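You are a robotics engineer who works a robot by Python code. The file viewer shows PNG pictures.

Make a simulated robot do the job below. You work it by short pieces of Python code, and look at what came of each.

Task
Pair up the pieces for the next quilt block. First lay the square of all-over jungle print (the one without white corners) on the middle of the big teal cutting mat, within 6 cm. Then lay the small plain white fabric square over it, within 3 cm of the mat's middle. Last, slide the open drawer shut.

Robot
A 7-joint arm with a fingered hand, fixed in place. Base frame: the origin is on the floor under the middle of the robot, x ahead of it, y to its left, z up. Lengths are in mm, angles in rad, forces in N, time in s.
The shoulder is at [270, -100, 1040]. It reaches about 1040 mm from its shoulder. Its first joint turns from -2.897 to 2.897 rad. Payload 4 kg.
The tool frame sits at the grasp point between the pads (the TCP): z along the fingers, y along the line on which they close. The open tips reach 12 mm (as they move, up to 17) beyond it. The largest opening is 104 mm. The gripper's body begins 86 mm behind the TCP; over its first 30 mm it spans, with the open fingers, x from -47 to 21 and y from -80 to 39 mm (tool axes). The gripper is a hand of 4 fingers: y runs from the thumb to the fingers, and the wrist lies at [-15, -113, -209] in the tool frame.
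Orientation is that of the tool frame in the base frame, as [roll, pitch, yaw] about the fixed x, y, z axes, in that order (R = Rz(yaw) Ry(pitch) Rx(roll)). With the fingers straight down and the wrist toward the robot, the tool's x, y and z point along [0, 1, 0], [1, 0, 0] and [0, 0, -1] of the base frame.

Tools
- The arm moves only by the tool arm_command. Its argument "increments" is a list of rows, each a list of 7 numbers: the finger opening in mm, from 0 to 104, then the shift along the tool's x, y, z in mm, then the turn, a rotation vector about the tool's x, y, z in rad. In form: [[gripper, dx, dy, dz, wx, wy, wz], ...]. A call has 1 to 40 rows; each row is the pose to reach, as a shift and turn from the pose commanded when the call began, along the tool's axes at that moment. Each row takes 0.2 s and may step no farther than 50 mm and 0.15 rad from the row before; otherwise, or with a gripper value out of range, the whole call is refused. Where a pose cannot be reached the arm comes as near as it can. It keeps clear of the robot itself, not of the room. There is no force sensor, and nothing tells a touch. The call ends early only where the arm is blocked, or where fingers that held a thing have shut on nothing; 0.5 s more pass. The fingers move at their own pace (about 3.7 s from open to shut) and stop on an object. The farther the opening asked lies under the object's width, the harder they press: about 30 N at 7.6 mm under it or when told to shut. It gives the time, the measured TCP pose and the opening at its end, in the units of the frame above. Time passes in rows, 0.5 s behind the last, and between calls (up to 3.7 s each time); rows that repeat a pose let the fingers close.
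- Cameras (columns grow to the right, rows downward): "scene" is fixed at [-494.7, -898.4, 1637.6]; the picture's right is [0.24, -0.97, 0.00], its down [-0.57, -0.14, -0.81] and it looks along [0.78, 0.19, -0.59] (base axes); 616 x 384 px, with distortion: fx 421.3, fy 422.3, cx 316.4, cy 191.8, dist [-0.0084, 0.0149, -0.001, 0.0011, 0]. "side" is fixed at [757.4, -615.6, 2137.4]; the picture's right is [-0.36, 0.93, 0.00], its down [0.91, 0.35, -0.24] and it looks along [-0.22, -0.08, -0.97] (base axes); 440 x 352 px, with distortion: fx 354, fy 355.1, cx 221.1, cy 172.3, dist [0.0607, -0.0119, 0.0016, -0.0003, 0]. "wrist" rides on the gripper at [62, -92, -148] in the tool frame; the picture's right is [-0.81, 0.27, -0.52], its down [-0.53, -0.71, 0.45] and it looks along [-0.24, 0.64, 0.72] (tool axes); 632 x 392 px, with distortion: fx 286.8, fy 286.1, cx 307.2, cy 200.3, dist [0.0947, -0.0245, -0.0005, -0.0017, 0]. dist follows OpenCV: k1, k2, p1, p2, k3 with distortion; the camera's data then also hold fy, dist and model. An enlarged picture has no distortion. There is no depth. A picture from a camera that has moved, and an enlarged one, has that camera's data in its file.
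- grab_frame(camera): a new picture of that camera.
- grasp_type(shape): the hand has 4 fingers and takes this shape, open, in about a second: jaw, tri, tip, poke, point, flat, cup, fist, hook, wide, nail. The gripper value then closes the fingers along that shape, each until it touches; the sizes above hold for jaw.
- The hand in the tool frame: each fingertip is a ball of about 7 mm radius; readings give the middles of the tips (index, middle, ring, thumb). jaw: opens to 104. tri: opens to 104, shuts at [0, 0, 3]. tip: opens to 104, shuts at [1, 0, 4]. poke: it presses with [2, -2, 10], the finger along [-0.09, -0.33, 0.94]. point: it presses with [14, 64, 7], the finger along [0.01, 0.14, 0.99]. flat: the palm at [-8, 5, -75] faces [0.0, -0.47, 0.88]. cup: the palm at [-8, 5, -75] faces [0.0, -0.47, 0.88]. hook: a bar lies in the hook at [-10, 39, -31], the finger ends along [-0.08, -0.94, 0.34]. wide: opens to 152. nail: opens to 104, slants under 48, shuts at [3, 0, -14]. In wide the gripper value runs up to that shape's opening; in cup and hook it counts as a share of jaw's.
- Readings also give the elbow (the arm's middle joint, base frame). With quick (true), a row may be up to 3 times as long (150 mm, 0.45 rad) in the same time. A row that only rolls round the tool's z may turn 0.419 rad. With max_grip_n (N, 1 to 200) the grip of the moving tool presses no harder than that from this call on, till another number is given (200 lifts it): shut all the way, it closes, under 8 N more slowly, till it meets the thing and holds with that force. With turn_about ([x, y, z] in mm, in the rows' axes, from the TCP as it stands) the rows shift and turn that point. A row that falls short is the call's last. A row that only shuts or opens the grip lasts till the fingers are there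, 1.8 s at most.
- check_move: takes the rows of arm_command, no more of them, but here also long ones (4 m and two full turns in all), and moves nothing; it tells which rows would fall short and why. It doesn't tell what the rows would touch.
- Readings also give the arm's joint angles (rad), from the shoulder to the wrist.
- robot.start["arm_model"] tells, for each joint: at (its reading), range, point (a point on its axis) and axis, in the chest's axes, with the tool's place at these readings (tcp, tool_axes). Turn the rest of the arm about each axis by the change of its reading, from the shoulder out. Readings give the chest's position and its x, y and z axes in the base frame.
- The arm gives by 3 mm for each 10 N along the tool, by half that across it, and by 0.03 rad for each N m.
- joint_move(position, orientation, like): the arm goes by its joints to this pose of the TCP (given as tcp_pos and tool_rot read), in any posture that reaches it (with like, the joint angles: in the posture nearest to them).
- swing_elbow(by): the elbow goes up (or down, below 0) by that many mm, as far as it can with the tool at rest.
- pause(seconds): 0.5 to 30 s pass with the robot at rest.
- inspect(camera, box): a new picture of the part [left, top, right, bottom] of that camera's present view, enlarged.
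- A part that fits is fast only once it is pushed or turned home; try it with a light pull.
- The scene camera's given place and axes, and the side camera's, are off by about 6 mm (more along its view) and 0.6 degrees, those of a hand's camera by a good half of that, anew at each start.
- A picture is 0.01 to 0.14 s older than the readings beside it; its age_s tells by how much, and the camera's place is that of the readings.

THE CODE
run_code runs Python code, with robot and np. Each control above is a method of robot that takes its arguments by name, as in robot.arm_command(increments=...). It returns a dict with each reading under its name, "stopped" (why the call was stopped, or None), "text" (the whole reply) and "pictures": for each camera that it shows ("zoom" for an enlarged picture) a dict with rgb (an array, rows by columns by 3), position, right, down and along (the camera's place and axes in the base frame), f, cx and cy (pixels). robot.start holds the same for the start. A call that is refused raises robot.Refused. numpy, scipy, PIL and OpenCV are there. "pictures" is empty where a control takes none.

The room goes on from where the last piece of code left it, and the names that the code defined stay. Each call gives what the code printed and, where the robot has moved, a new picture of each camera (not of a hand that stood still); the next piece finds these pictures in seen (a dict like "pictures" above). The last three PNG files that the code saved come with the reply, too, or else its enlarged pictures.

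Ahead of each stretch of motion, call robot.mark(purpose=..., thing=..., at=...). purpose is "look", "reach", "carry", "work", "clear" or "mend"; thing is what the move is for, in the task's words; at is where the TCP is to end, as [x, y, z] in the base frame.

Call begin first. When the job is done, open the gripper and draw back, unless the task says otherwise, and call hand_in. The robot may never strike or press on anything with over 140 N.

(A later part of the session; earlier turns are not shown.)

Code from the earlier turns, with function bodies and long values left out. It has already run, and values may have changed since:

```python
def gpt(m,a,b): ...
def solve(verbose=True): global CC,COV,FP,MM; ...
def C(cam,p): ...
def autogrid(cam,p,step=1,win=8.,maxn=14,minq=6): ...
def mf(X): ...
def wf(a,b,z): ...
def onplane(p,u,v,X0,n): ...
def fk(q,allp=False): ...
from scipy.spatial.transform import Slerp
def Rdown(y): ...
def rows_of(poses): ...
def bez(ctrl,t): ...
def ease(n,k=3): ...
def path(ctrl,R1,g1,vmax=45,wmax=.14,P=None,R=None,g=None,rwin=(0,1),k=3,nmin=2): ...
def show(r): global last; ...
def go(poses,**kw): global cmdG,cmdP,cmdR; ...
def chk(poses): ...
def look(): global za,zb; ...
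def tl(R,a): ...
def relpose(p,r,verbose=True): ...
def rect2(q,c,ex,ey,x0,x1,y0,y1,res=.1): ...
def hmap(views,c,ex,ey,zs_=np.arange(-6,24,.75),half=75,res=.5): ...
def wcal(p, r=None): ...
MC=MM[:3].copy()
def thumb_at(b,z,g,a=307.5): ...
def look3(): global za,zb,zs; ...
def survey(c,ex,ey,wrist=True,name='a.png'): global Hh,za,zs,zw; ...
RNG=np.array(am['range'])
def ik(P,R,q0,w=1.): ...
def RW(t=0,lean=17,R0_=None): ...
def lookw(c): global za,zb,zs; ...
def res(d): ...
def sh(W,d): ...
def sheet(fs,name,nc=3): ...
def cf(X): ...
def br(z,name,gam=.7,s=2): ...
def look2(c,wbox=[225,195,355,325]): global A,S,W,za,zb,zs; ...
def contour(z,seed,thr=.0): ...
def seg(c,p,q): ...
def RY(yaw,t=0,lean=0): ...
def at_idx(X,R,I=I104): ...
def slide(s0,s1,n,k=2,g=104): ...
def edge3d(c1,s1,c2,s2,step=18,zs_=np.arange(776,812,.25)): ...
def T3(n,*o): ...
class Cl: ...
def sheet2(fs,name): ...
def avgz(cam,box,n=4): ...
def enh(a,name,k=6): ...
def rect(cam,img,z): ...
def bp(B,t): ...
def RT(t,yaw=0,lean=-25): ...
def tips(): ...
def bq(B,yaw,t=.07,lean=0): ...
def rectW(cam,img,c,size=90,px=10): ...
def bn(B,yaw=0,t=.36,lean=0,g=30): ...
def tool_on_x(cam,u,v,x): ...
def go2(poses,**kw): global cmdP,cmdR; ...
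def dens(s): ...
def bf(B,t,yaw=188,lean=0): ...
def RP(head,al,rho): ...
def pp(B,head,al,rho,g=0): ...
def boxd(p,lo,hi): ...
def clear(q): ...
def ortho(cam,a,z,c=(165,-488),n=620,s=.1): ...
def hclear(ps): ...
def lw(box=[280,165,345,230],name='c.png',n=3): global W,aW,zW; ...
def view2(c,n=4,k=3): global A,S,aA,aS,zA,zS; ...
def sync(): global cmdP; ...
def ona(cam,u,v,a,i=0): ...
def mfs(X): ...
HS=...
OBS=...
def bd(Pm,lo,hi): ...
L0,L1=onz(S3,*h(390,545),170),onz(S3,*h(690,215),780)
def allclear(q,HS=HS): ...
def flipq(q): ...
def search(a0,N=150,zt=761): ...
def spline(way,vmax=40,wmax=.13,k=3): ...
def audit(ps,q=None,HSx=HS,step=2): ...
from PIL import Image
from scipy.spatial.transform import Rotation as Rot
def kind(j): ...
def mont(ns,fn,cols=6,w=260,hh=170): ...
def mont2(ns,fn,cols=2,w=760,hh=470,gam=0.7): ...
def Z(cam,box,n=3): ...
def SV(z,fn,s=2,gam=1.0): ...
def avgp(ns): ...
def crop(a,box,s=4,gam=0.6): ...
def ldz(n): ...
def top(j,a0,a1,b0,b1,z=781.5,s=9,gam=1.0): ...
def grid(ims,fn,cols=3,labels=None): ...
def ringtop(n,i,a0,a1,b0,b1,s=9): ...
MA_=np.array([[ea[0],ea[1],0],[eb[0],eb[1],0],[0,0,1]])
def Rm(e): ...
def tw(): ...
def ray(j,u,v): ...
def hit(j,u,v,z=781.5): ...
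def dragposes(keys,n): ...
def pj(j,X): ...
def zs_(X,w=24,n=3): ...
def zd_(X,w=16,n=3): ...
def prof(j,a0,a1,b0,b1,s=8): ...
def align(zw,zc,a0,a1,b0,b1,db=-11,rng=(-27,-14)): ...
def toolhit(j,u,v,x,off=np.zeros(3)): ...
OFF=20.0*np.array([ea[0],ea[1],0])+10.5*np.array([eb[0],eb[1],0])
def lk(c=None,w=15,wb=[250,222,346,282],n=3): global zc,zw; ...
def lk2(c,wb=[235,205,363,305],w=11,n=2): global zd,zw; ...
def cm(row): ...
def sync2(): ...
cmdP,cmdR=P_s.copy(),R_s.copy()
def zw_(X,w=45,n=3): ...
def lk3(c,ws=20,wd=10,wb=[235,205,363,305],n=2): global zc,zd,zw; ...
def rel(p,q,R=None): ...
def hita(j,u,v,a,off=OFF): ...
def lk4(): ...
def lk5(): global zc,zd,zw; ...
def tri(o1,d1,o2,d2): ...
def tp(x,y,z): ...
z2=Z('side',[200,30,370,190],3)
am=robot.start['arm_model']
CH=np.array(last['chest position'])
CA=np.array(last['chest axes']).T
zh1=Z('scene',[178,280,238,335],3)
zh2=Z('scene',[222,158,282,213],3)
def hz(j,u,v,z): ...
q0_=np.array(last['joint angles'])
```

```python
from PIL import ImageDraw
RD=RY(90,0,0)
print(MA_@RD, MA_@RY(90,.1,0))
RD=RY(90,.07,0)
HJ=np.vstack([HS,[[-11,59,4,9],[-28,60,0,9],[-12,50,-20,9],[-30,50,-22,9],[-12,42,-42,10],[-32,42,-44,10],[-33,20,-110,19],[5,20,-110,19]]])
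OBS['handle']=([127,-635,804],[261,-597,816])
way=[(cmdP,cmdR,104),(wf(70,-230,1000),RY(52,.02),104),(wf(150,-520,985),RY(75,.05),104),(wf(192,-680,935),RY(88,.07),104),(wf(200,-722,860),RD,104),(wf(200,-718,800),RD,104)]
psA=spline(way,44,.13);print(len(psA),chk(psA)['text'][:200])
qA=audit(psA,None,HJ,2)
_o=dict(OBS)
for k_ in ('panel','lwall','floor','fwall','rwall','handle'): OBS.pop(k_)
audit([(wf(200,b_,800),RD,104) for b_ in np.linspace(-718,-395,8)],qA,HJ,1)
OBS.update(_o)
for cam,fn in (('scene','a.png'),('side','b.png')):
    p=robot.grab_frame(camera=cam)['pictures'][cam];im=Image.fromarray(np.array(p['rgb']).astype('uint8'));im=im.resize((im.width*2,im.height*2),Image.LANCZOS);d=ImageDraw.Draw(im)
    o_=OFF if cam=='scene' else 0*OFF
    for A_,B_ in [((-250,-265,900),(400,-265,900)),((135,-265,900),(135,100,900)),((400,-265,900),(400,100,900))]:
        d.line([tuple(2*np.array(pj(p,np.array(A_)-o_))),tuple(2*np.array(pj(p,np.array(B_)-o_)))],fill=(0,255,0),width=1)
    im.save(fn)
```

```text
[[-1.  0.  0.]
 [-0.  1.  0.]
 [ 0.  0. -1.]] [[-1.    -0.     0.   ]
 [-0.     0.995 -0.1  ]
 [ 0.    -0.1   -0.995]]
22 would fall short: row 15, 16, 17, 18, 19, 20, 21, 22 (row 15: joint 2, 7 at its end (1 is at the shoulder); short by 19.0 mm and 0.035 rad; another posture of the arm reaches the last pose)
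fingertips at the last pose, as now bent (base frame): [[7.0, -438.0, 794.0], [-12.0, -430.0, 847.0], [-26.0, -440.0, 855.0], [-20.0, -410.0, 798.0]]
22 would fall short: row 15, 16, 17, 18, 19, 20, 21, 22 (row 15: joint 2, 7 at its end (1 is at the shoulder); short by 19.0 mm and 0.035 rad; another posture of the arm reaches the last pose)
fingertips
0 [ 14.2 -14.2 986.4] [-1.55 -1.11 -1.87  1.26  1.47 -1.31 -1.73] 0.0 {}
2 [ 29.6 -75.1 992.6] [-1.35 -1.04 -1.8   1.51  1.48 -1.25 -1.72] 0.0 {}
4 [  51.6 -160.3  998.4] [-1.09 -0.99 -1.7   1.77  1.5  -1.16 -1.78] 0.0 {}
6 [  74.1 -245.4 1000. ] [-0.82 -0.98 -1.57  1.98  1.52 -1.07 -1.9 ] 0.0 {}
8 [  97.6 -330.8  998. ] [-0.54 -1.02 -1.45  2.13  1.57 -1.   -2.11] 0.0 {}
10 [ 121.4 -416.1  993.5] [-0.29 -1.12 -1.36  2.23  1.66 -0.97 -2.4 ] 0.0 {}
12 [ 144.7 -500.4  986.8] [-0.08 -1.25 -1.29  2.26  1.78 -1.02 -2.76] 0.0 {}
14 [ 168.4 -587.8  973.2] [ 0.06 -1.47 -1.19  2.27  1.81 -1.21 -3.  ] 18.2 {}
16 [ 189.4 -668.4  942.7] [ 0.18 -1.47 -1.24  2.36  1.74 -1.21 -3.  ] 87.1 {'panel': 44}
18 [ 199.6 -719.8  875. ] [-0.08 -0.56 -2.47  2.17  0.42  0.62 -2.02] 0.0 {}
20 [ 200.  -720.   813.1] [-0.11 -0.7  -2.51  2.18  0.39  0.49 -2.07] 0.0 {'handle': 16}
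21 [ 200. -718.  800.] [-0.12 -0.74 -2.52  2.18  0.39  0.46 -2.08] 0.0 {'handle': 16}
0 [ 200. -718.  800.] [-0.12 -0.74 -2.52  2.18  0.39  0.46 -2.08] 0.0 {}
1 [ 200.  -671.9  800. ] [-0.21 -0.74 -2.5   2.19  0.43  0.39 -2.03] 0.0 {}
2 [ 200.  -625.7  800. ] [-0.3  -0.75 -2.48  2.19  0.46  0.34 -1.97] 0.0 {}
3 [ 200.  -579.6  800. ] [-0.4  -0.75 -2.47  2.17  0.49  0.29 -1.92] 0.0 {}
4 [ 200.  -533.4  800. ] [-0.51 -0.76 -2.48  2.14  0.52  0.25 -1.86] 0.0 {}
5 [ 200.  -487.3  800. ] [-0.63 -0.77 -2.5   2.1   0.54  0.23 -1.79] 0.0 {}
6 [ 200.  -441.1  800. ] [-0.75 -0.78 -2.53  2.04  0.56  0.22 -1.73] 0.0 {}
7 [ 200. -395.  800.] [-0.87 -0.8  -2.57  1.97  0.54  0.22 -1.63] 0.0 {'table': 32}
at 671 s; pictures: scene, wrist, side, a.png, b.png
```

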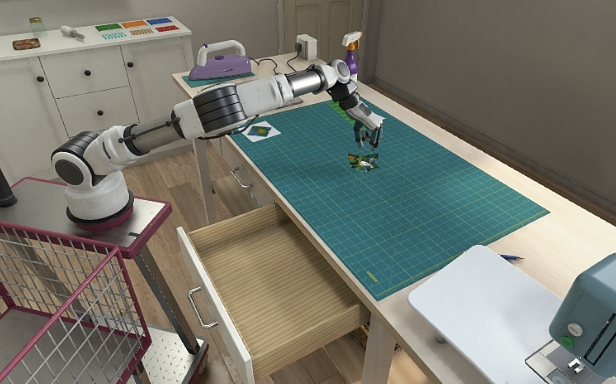

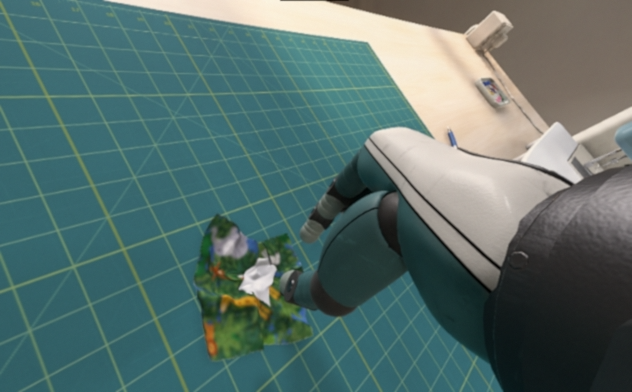

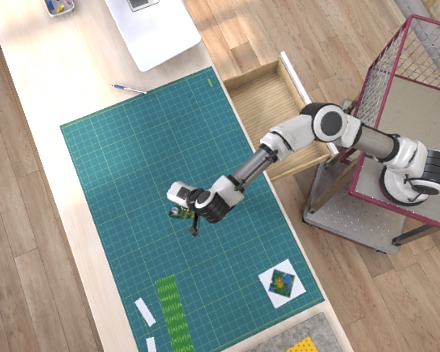

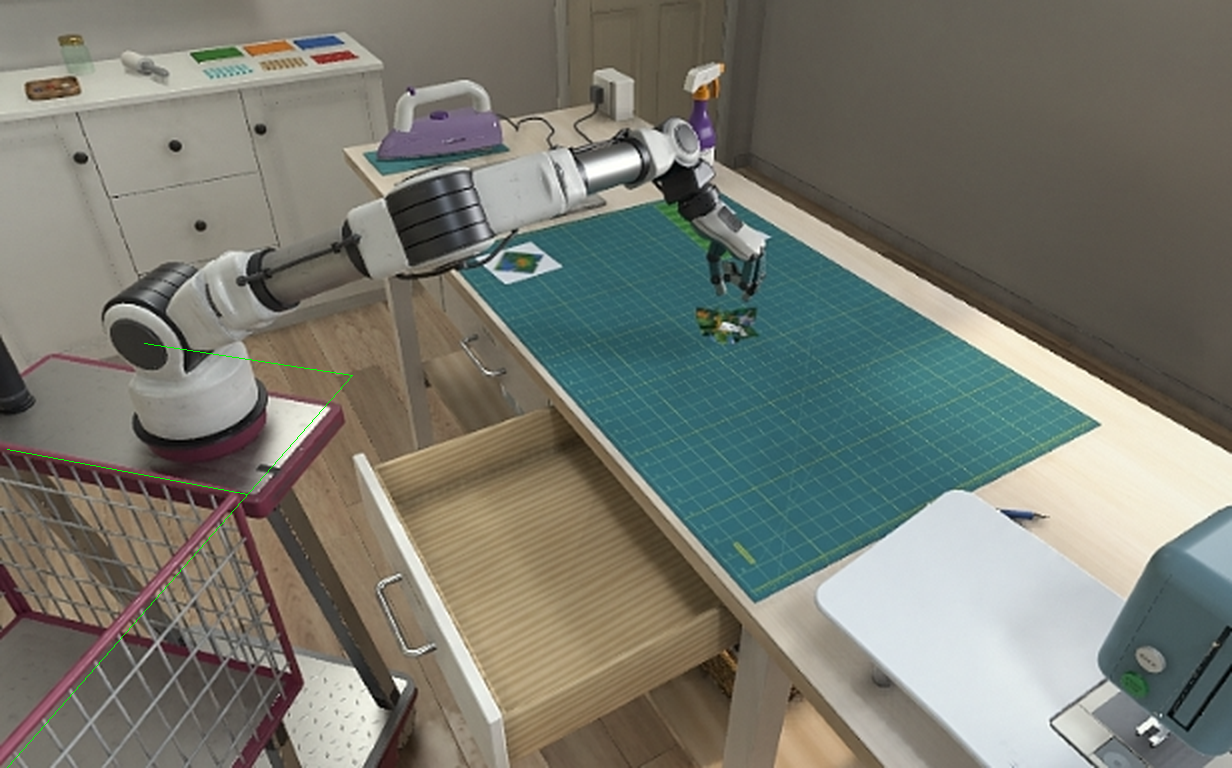

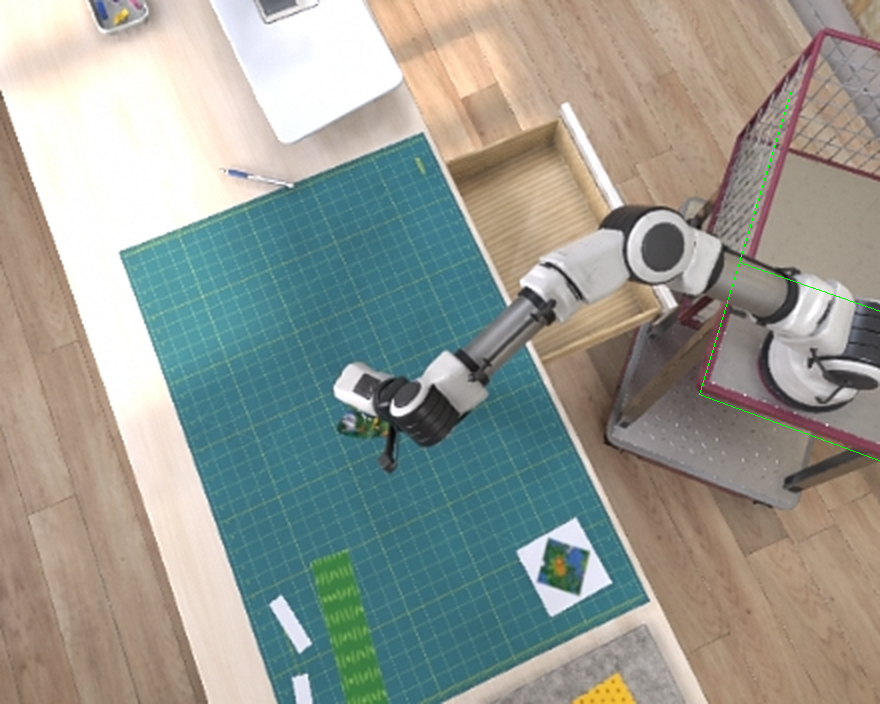

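```python
HP=np.array([[2,0,3,7],[4,8,-18,9],[7,16,-40,10],[10,28,-70,13],[-13,28,-72,15],[-35,28,-72,15],[-12,32,-35,9],[-31,32,-37,9],[-10,7,-30,9],[-27,6,-34,9],[0,-20,-30,10],[8,-40,-52,13],[8,-38,-80,16],[-33,-5,-95,19],[5,-5,-95,19],[-33,-35,-110,19],[5,-35,-110,19],[62,-92,-148,22],[35,-85,-155,12]],float)
def mk(a_,t_,yaw_=-90):
    RD=RY(yaw_,t_,0);sl=Slerp([0,1],Rot.from_matrix([cmdR,RD]));f=lambda s:sl(s).as_matrix()
    way=[(cmdP,cmdR,104),(wf(a_*.33,-200,1000),f(.28),104),(wf(a_*.75,-470,980),f(.65),104),(wf(a_*.95,-610,925),f(.87),104),(wf(a_,-640,860),f(.97),104),(wf(a_,-630,822),RD,104)]
    return spline(way,44,.13),RD
for a_,t_ in ((315,1.2),(315,1.05)):
    psA,RD=mk(a_,t_);print(a_,t_);chk(psA)
    qA=audit(psA,None,HP,3)
    _o=dict(OBS)
    for k_ in ('panel','lwall','floor','fwall','rwall','handle'): OBS.pop(k_)
    pp=[(wf(a_,b_,822),RD,104) for b_ in np.linspace(-630,-305,8)[1:]]
    audit(pp,qA,HP,2);OBS.update(_o)
    chk(psA+pp)
```

```text
315 1.2
21 every row is in reach
fingertips at the last pose, as now bent (base frame): [[-28.0, -566.0, 803.0], [-50.0, -532.0, 843.0], [-42.0, -516.0, 848.0], [-18.0, -575.0, 840.0]]
0 [ 16.3 -13.2 986.5] [-1.55 -1.11 -1.87  1.24  1.47 -1.32 -1.69] 0.0 {}
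3 [  60.7 -108.6  996.6] [-1.25 -1.03 -1.76  1.54  1.57 -1.3  -1.38] 0.0 {}
6 [ 117.2 -227.4  999.7] [-0.86 -1.01 -1.63  1.81  1.69 -1.22 -1.12] 0.0 {}
9 [ 177.4 -349.1  993.4] [-0.48 -1.06 -1.52  1.96  1.79 -1.14 -0.98] 0.0 {}
12 [ 234.7 -466.8  980.4] [-0.16 -1.17 -1.48  2.01  1.91 -1.11 -0.94] 0.0 {}
15 [ 285.8 -581.4  945.3] [ 0.08 -1.3  -1.52  1.97  2.01 -1.1  -0.92] 0.0 {}
18 [ 315. -640.  859.] [ 0.17 -1.44 -1.67  1.92  2.01 -1.02 -0.81] 0.0 {'panel': 32}
20 [ 315. -630.  822.] [ 0.15 -1.47 -1.75  1.92  1.99 -0.93 -0.76] 0.0 {'panel': 22, 'fwall': 43, 'handle': 33}
0 [ 315.  -583.6  822. ] [ 0.06 -1.45 -1.76  1.92  1.96 -0.89 -0.66] 0.0 {}
2 [ 315.  -490.7  822. ] [-0.13 -1.43 -1.78  1.89  1.9  -0.82 -0.48] 0.0 {}
4 [ 315.  -397.9  822. ] [-0.34 -1.42 -1.8   1.8   1.85 -0.79 -0.34] 0.0 {}
6 [ 315. -305.  822.] [-0.55 -1.43 -1.81  1.66  1.83 -0.78 -0.25] 0.0 {'table': 14}
28 every row is in reach
fingertips at the last pose, as now bent (base frame): [[201.0, -796.0, 803.0], [179.0, -763.0, 843.0], [187.0, -746.0, 848.0], [211.0, -806.0, 840.0]]
315 1.05
21 every row is in reach
fingertips at the last pose, as now bent (base frame): [[-30.0, -564.0, 803.0], [-47.0, -535.0, 849.0], [-39.0, -519.0, 855.0], [-17.0, -577.0, 838.0]]
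0 [ 16.4 -13.3 986.5] [-1.55 -1.11 -1.87  1.24  1.47 -1.33 -1.69] 0.0 {}
3 [  61.2 -109.8  996.6] [-1.26 -1.03 -1.78  1.54  1.57 -1.32 -1.38] 0.0 {}
6 [ 117.8 -228.8  999.7] [-0.89 -0.99 -1.65  1.8   1.69 -1.26 -1.1 ] 0.0 {}
9 [ 177.4 -349.   993.4] [-0.52 -1.02 -1.55  1.95  1.79 -1.19 -0.95] 0.0 {}
12 [ 234.2 -465.6  980.6] [-0.21 -1.1  -1.51  2.    1.9  -1.16 -0.89] 0.0 {}
15 [ 285.6 -581.   945.6] [ 0.03 -1.21 -1.55  1.97  1.98 -1.14 -0.86] 0.0 {}
18 [ 315.  -640.   858.6] [ 0.12 -1.34 -1.7   1.92  1.98 -1.05 -0.72] 0.0 {'panel': 32}
20 [ 315. -630.  822.] [ 0.09 -1.39 -1.76  1.93  1.93 -0.99 -0.65] 0.0 {'panel': 22, 'fwall': 43, 'handle': 33}
0 [ 315.  -583.6  822. ] [-0.   -1.38 -1.77  1.92  1.91 -0.97 -0.56] 0.0 {}
2 [ 315.  -490.7  822. ] [-0.2  -1.37 -1.78  1.87  1.87 -0.93 -0.4 ] 0.0 {}
4 [ 315.  -397.9  822. ] [-0.4  -1.37 -1.8   1.76  1.84 -0.92 -0.28] 0.0 {}
6 [ 315. -305.  822.] [-0.61 -1.39 -1.81  1.6   1.84 -0.93 -0.22] 0.0 {'table': 4}
28 every row is in reach
fingertips at the last pose, as now bent (base frame): [[199.0, -794.0, 804.0], [182.0, -765.0, 849.0], [190.0, -750.0, 855.0], [212.0, -807.0, 838.0]]
at 671 s; pictures: scene, wrist, side
```

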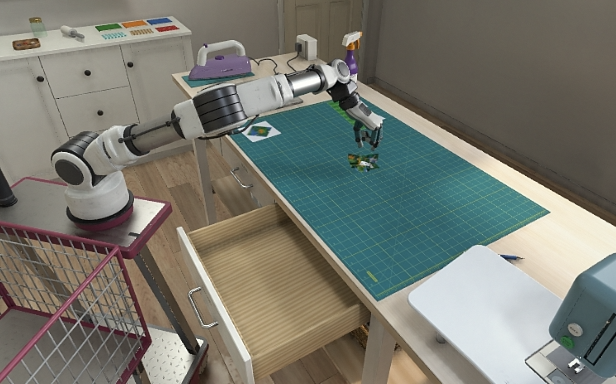

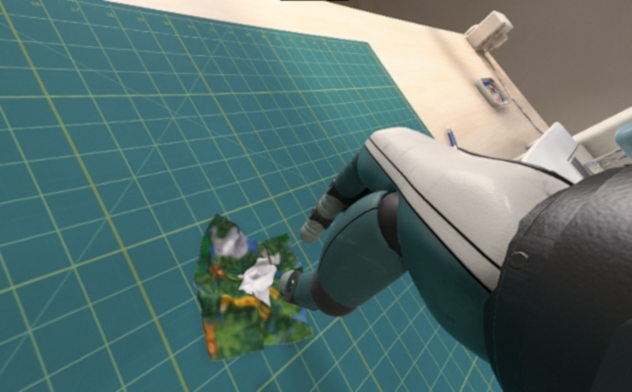

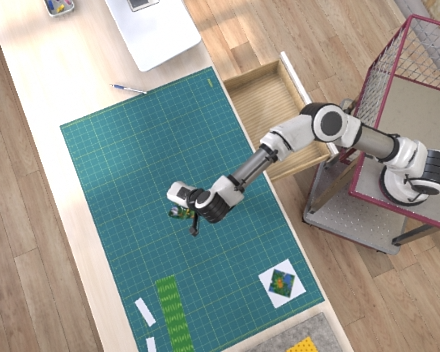

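```python
robot.mark(purpose='reach',thing='open drawer',at=list(wf(322,-626,806)))
r=robot.grasp_type(shape='poke');cmdG=104;show(r)
RD=RY(-90,1.22,0);sl=Slerp([0,1],Rot.from_matrix([cmdR,RD]));fR=lambda s:sl(s).as_matrix()
a_=322
way=[(cmdP,cmdR,104),(wf(a_*.33,-200,1000),fR(.28),104),(wf(a_*.75,-470,980),fR(.65),104),(wf(a_*.95,-610,925),fR(.87),104),(wf(a_,-640,855),fR(.97),104),(wf(a_,-626,806),RD,104)]
psA=spline(way,44,.13);chk(psA)
qA=audit(psA,None,HP,1)
pp=[(wf(a_,b_,806),RD,104) for b_ in np.linspace(-626,-303,9)[1:]]
_o=dict(OBS)
for k_ in ('panel','lwall','floor','fwall','rwall','handle'): OBS.pop(k_)
audit(pp,qA,HP,2);OBS.update(_o);_=chk(psA+pp)
zc=zs_(wf(0,-15,1010),60,1);SV(zc,'c.png',2,0.8)
```

```text
time_s: 672.8
tcp_pos: [632.7, -799.7, 985.7]
tool_rot: [-3.14, 0.002, -0.178]
finger_gap: 0.0
shape: poke
fingertips: [[1.8, 6.4, 5.0], [-10.4, -4.6, -42.6], [-25.1, -7.1, -49.3], [11.3, -0.4, -38.9]]
joint angles: [-1.585, -1.117, -1.881, 1.201, 1.466, -1.328, -1.735]
elbow: [314.0, -484.7, 1214.6]
chest position: [272.3, -2.9, 1038.3]
chest axes: [[1.0, 0.0, -0.0015], [0.0, 1.0, 0.0026], [0.0015, -0.0026, 1.0]]
stopped None cmd [ 632.5 -798.9  985. ] err [ 0.2 -0.8  0.7] rot err [ 0.002 -0.002  0.   ]
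tips world [[633.3, -806.3, 980.7], [623.4, -793.4, 1028.3], [609.3, -788.4, 1035.1], [644.0, -801.4, 1024.6]]
21 every row is in reach
fingertips at the last pose, as now bent (base frame): [[-27.0, -579.0, 800.0], [-48.0, -541.0, 824.0], [-41.0, -526.0, 830.0], [-61.0, -558.0, 819.0]]
0 [ 16.5 -13.3 986.6] [-1.55 -1.11 -1.87  1.24  1.47 -1.32 -1.69] 0.0 {}
1 [ 27.3 -36.1 989.5] [-1.47 -1.09 -1.85  1.32  1.5  -1.32 -1.61] 0.0 {}
2 [ 43.6 -70.3 993.2] [-1.37 -1.06 -1.81  1.43  1.53 -1.31 -1.5 ] 0.0 {}
3 [  62.7 -110.3  996.7] [-1.24 -1.04 -1.76  1.55  1.58 -1.29 -1.38] 0.0 {}
4 [  82.  -150.3  999. ] [-1.11 -1.02 -1.71  1.65  1.62 -1.27 -1.28] 0.0 {}
5 [ 101.6 -190.4 1000. ] [-0.97 -1.01 -1.67  1.73  1.66 -1.24 -1.19] 0.0 {}
6 [ 121.5 -230.8  999.7] [-0.84 -1.02 -1.62  1.81  1.69 -1.21 -1.12] 0.0 {}
7 [ 142.1 -271.8  998.4] [-0.71 -1.03 -1.58  1.87  1.73 -1.18 -1.06] 0.0 {}
8 [ 163.  -313.   996.1] [-0.58 -1.05 -1.55  1.92  1.76 -1.16 -1.02] 0.0 {}
9 [ 183.9 -354.   993. ] [-0.46 -1.08 -1.52  1.96  1.8  -1.13 -0.99] 0.0 {}
10 [ 204.4 -394.6  989.1] [-0.34 -1.11 -1.5   1.98  1.84 -1.12 -0.97] 0.0 {}
11 [ 224.2 -434.3  984.6] [-0.24 -1.15 -1.49  1.99  1.88 -1.11 -0.96] 0.0 {}
12 [ 242.8 -472.8  979.6] [-0.15 -1.19 -1.48  1.99  1.92 -1.1  -0.96] 0.0 {}
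13 [ 261.2 -512.6  971.6] [-0.06 -1.23 -1.49  1.98  1.96 -1.1  -0.95] 0.0 {}
14 [ 279.2 -552.6  958.9] [ 0.02 -1.28 -1.5   1.96  1.99 -1.1  -0.95] 0.0 {}
15 [ 295.2 -587.9  941.9] [ 0.09 -1.32 -1.53  1.94  2.02 -1.1  -0.94] 0.0 {}
16 [ 308.  -614.1  920.4] [ 0.13 -1.37 -1.56  1.92  2.04 -1.09 -0.91] 0.0 {'panel': 36}
17 [ 319.3 -635.1  881.1] [ 0.16 -1.43 -1.63  1.89  2.03 -1.05 -0.87] 0.0 {'panel': 27}
18 [ 322.2 -639.2  843.7] [ 0.16 -1.47 -1.7   1.89  2.02 -0.99 -0.83] 0.0 {'panel': 31}
19 [ 322.6 -632.   818.8] [ 0.14 -1.47 -1.76  1.89  2.02 -0.92 -0.81] 0.0 {'panel': 24, 'handle': 39}
20 [ 322. -626.  806.] [ 0.13 -1.47 -1.79  1.89  2.02 -0.88 -0.8 ] 0.0 {'panel': 18, 'floor': 45, 'fwall': 39, 'handle': 33}
0 [ 322.  -585.6  806. ] [ 0.05 -1.45 -1.81  1.89  1.99 -0.84 -0.72] 0.0 {}
2 [ 322.  -504.9  806. ] [-0.12 -1.43 -1.83  1.87  1.94 -0.77 -0.56] 0.0 {}
4 [ 322.  -424.1  806. ] [-0.29 -1.42 -1.84  1.8   1.89 -0.73 -0.42] 0.0 {}
6 [ 322.  -343.4  806. ] [-0.47 -1.42 -1.86  1.7   1.87 -0.72 -0.33] 0.0 {}
7 [ 322. -303.  806.] [-0.56 -1.43 -1.86  1.63  1.87 -0.72 -0.3 ] 0.0 {'table': 21}
29 every row is in reach
fingertips at the last pose, as now bent (base frame): [[201.0, -808.0, 800.0], [180.0, -770.0, 825.0], [186.0, -756.0, 830.0], [166.0, -787.0, 819.0]]
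at 673 s; pictures: scene, wrist, side, c.png
```

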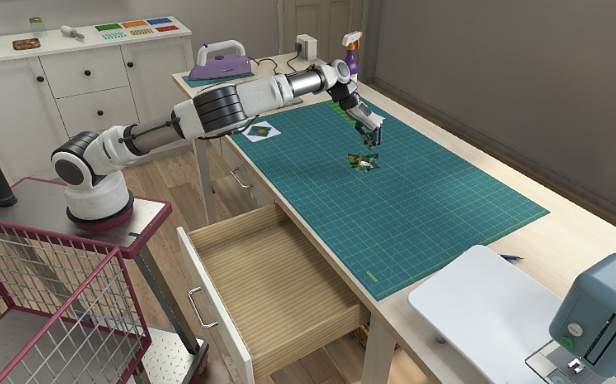

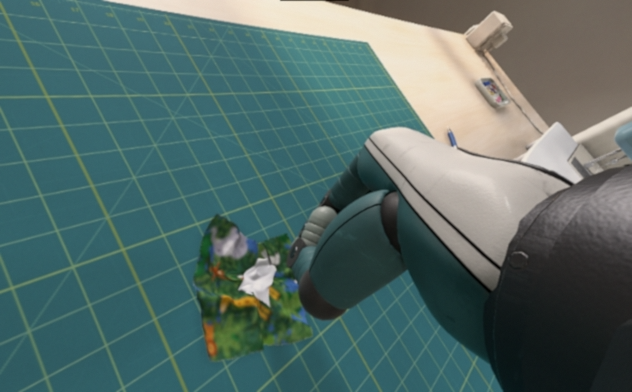

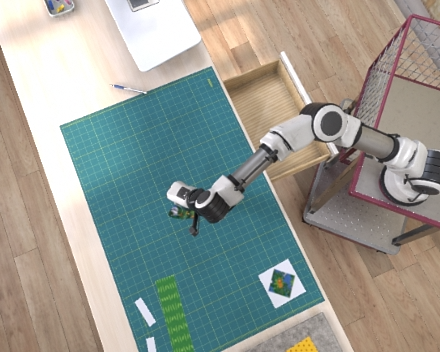

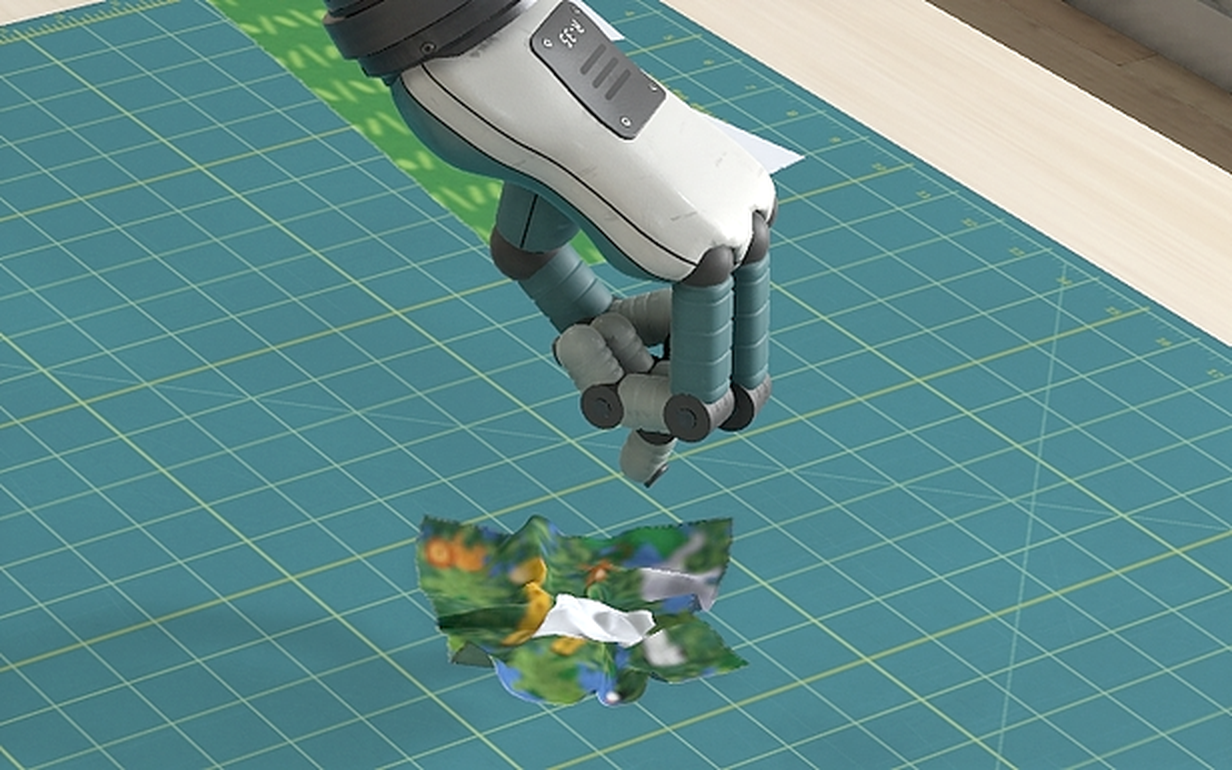

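```python
r=go(psA,max_grip_n=200);print(tw(),mf(last['tcp_pos']))
zc=zs_(wf(300,-620,830)-OFF,70,1);SV(zc,'c.png',2,0.8)
```

```text
time_s: 678.2
tcp_pos: [-27.4, -575.0, 806.8]
tool_rot: [-1.924, -0.005, -2.358]
finger_gap: 0.0
shape: poke
fingertips: [[2.0, -0.5, 3.7], [-9.8, -4.6, -47.9], [-25.3, -7.3, -54.7], [6.3, -3.0, -41.4]]
joint angles: [0.075, -1.297, -1.953, 1.897, 2.231, -0.705, -0.939]
elbow: [-141.9, -107.2, 1140.3]
joints allow a turn about the tool's z of: [1.222, -0.524]
chest position: [269.3, -1.9, 1039.0]
chest axes: [[1.0, 0.0, -0.0006], [0.0, 1.0, 0.0014], [0.0006, -0.0014, 1.0]]
stopped None cmd [ -27.9 -575.4  806. ] err [0.5 0.4 0.8] rot err [-0.002  0.001 -0.005]
tips world [[-26.2, -579.0, 806.0], [-51.0, -537.3, 827.6], [-43.8, -522.5, 832.4], [-58.5, -552.6, 824.0]]
[[ 323.3 -622.3  806. ]
 [ 311.5 -669.3  827.6]
 [ 296.  -674.8  832.4]
 [ 327.6 -663.7  824. ]] [ 321.3 -626.   806.8]
at 678 s; pictures: scene, wrist, side, c.png
```

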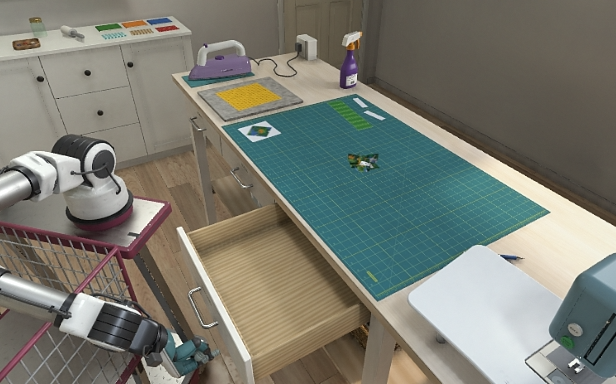

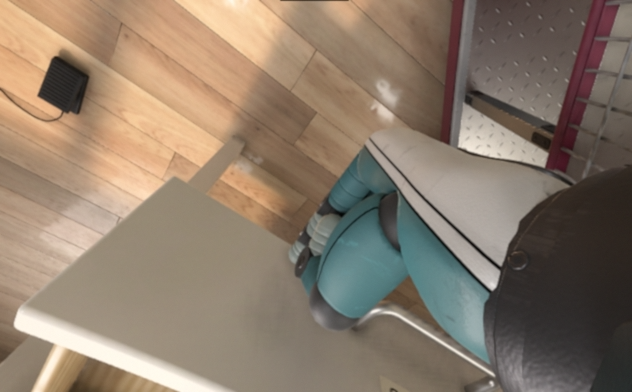

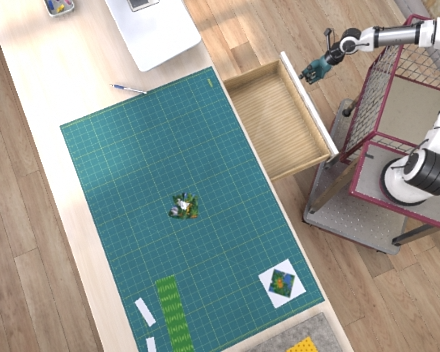

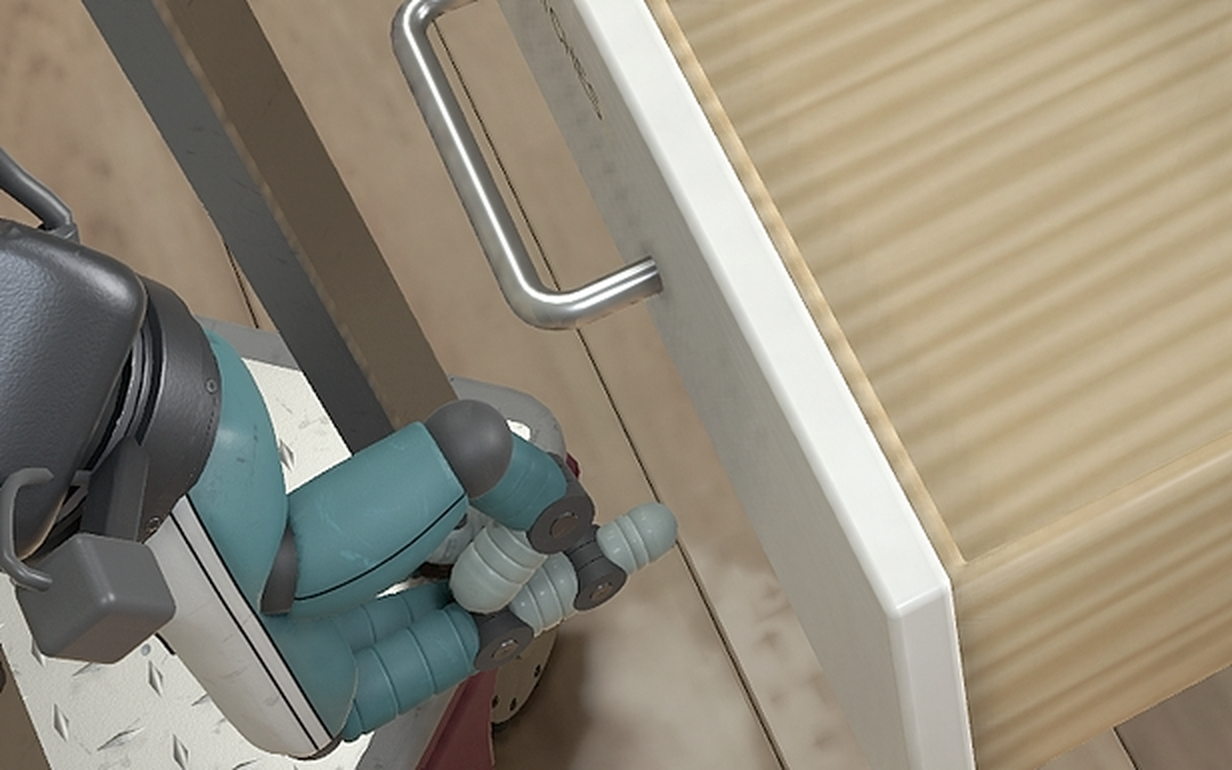

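```python
zm=Z('scene',[215,80,560,310],4);SV(zm,'a.png',2,0.9)
zt=Z('side',[160,186,210,226],4);SV(zt,'b.png',3,0.9)
print(pj(zt,MC))
```

```text
(np.float64(222.3109939975098), np.float64(189.31481017559562))
at 678 s; pictures: a.png, b.png
```

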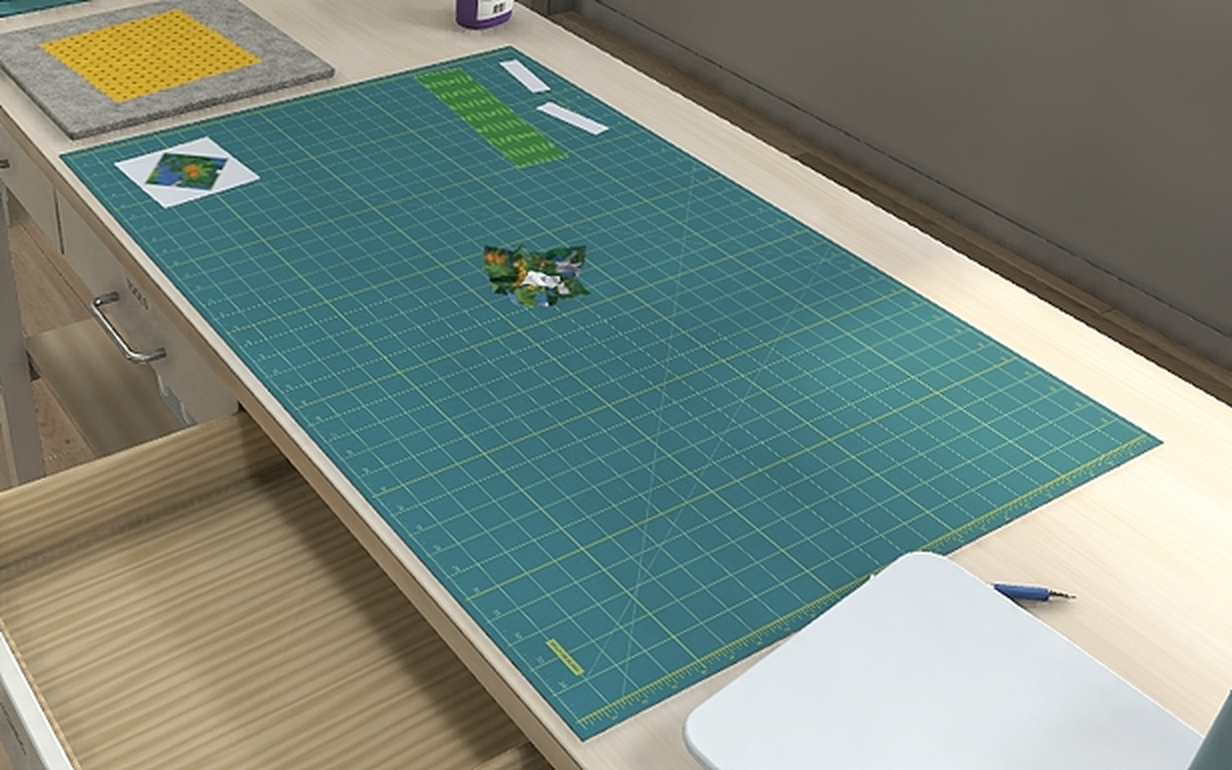

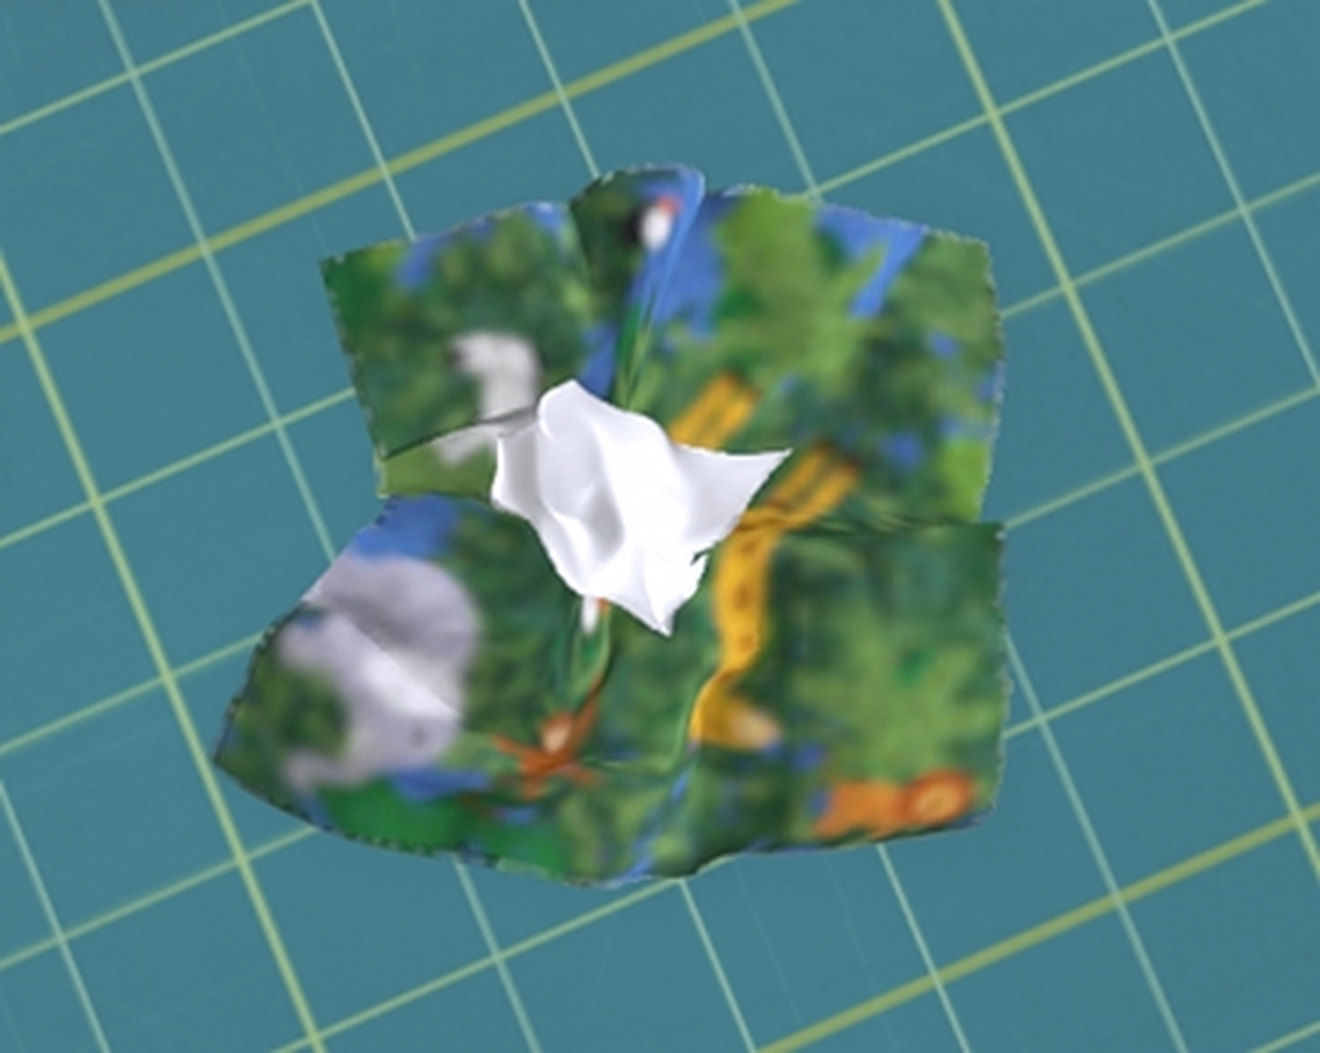

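```python
cs=[hit(zm,u/2,v/2,915.7) for u,v in [(60,155),(511,46),(1164,442),(583,742)]];print(np.array(cs),np.mean(cs,0))
for z in (920,926,930): print(z,hit(zm,543/2,280/2,z))
ZC=[];tiles=[]
for c in cs:
    z=zs_(wf(*c),14,3);ZC.append(z);tiles.append(np.array(z['rgb']).astype('uint8'))
h=min(t.shape[0] for t in tiles);w=min(t.shape[1] for t in tiles);print([t.shape for t in tiles])
Image.fromarray(np.vstack([np.hstack([t[:h,:w] for t in tiles[:2]]),np.hstack([t[:h,:w] for t in tiles[2:]])])).save('a.png');print(h,w)
ps_=robot.grab_frame(camera='side')['pictures']['side']
ZD=[];tiles=[]
for u,v in [(61,126),(211,66),(325,300)]:
    z=Z('side',[u-15,v-12,u+15,v+12],3);ZD.append(z);tiles.append(np.array(z['rgb']).astype('uint8'))
Image.fromarray(np.hstack(tiles)).save('b.png');print([t.shape for t in tiles])
```

```text
[[-496.9 -305.5  915.7]
 [-484.8  293.2  915.7]
 [ 444.   283.   915.7]
 [ 443.  -309.7  915.7]] [-23.675  -9.75  915.7  ]
920 [ -9.9  -7.4 920. ]
926 [ -2.4 -13.4 926. ]
930 [  2.5 -17.4 930. ]
[(385, 616, 3), (385, 616, 3), (385, 616, 3), (385, 616, 3)]
385 616
[(351, 440, 3), (351, 440, 3), (351, 440, 3)]
at 678 s; pictures: a.png, b.png
```

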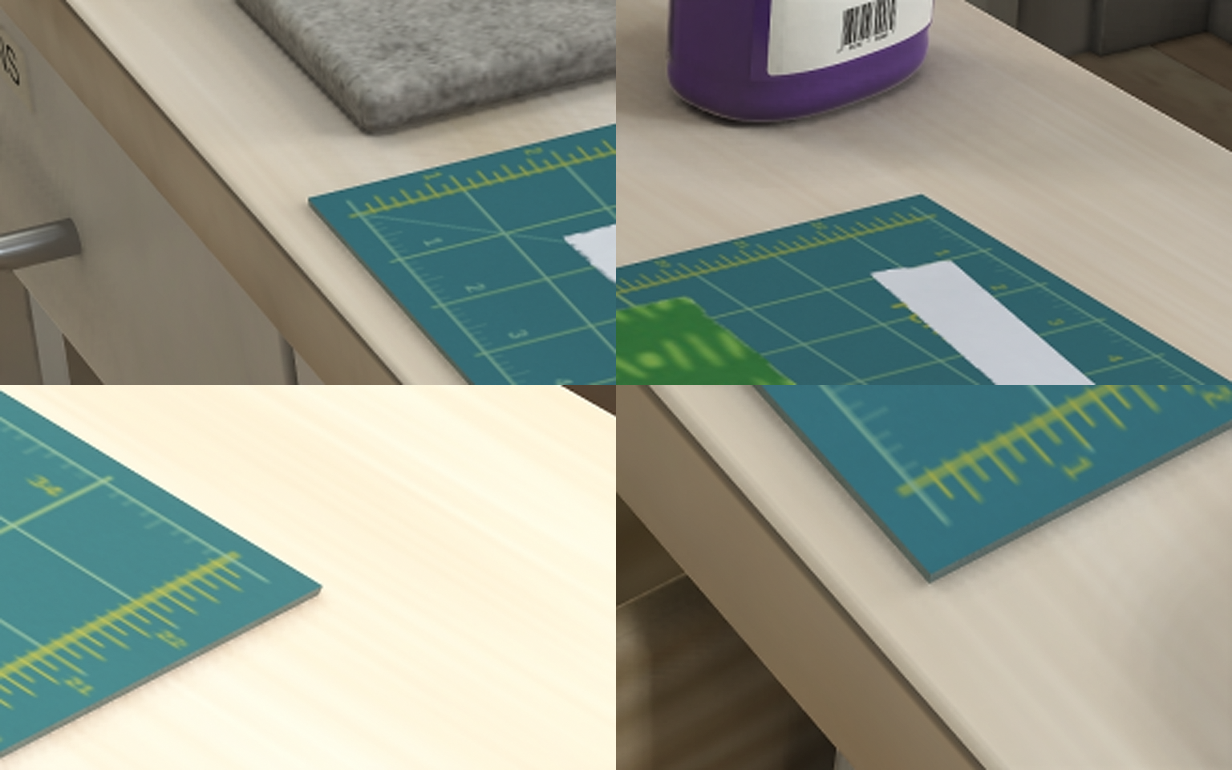

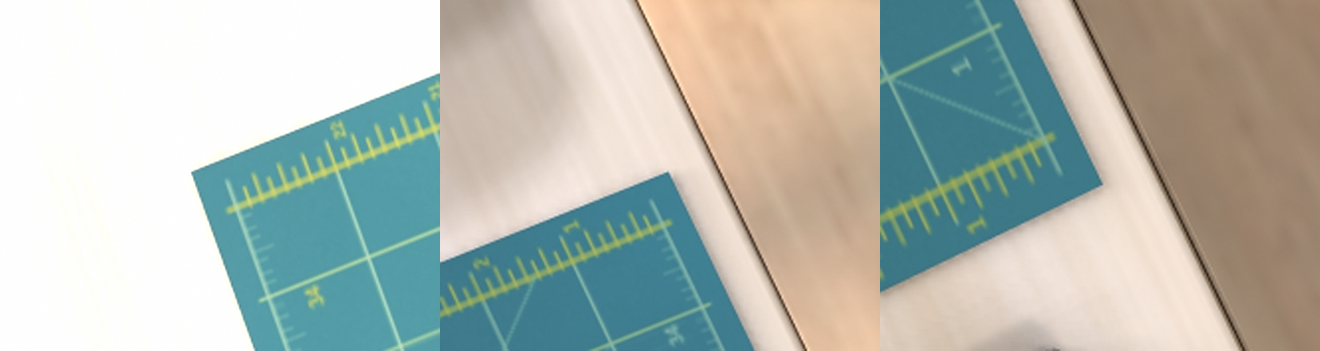

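```python
import cv2
c4=np.array([hit(z,u,v,915.7)[:2] for z,(u,v) in zip(ZC,[(309,198),(923-616,195),(321,586-385),(930-616,572-385)])])
Hh=cv2.getPerspectiveTransform(c4.astype('f4'),np.array([[-462,-300],[-462,300],[462,300],[462,-300]],'f4'))
hm=lambda p:cv2.perspectiveTransform(np.array([[p[:2]]],'f4'),Hh)[0,0].round(1)
for z in (920,923,926,930): print('scene white',z,hm(hit(zm,543/2,280/2,z)))
c3=np.array([hit(z,u,v,915.7)[:2] for z,(u,v) in zip(ZD,[(191,172),(669-440,172),(1103-880,184)])]);print(c3,(c3[0]+c3[2])/2)
mid=(c3[0]+c3[2])/2
print('side white',hit(zt,625/3,500/3,926)[:2]-mid,'jungle',hit(zt,655/3,540/3,921)[:2]-mid)
for u,v in [(993,115),(25,325),(1298,820),(318,1043)]: print((hit(zt,u/3,v/3,915.7)[:2]-mid)/25.4+[17.5,11.5])
```

```text
scene white 920 [11.2  1.1]
scene white 923 [15.  -1.9]
scene white 926 [18.7 -4.9]
scene white 930 [23.6 -8.9]
[[ 460.6  302.2]
 [ 459.8 -299.9]
 [-459.5 -299.4]] [0.55 1.4 ]
side white [ 8.15 -0.2 ] jungle [ 2.65 -1.6 ]
[18.986  8.976]
[20.002 14.004]
[14.967  8.98 ]
[15.951 14.004]
at 678 s; pictures: none, as the robot has not moved
```

```python
robot.mark(purpose='work',thing='open drawer',at=list(wf(322,-306,806)))
bs=[-618,-610,-602,-590,-572,-548,-520,-490,-460,-430,-402,-377,-356,-340,-329,-323]
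ps=[(wf(322,b_,806),RD,104) for b_ in bs]
r=chk(ps)
if 'every row' in r['text']:
    r=go(ps);print(tw(),mf(last['tcp_pos']))
    zc=Z('scene',[240,170,420,350],2);SV(zc,'c.png',2,0.8)
    zj=Z('scene',[245,185,295,225],2);SV(zj,'b.png',2,0.7)
```

```text
16 every row is in reach
fingertips at the last pose, as now bent (base frame): [[186.0, -794.0, 805.0], [162.0, -754.0, 826.0], [169.0, -738.0, 832.0], [155.0, -768.0, 823.0]]
time_s: 681.9
tcp_pos: [186.6, -790.4, 804.7]
tool_rot: [-1.926, -0.004, -2.358]
finger_gap: 0.0
shape: poke
fingertips: [[2.0, -0.5, 3.7], [-9.8, -4.6, -47.9], [-25.3, -7.3, -54.7], [6.3, -3.0, -41.4]]
joint angles: [-0.595, -1.239, -2.079, 1.672, 2.169, -0.517, -0.461]
elbow: [-50.1, -359.3, 1157.9]
joints allow a turn about the tool's z of: [0.873, -0.349]
chest position: [271.3, -2.4, 1038.7]
chest axes: [[1.0, 0.0, -0.0008], [0.0, 1.0, 0.0022], [0.0008, -0.0022, 1.0]]
stopped None cmd [ 185.7 -790.4  806. ] err [ 0.9 -0.  -1.3] rot err [-0.004  0.    -0.004]
tips world [[187.8, -794.4, 803.9], [163.0, -752.7, 825.6], [170.2, -737.9, 830.5], [155.5, -768.0, 821.9]]
[[ 323.4 -318.7  803.9]
 [ 311.6 -365.6  825.6]
 [ 296.  -371.1  830.5]
 [ 327.7 -360.1  821.9]] [ 321.4 -322.3  804.7]
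at 682 s; pictures: scene, wrist, side, c.png, b.png
```

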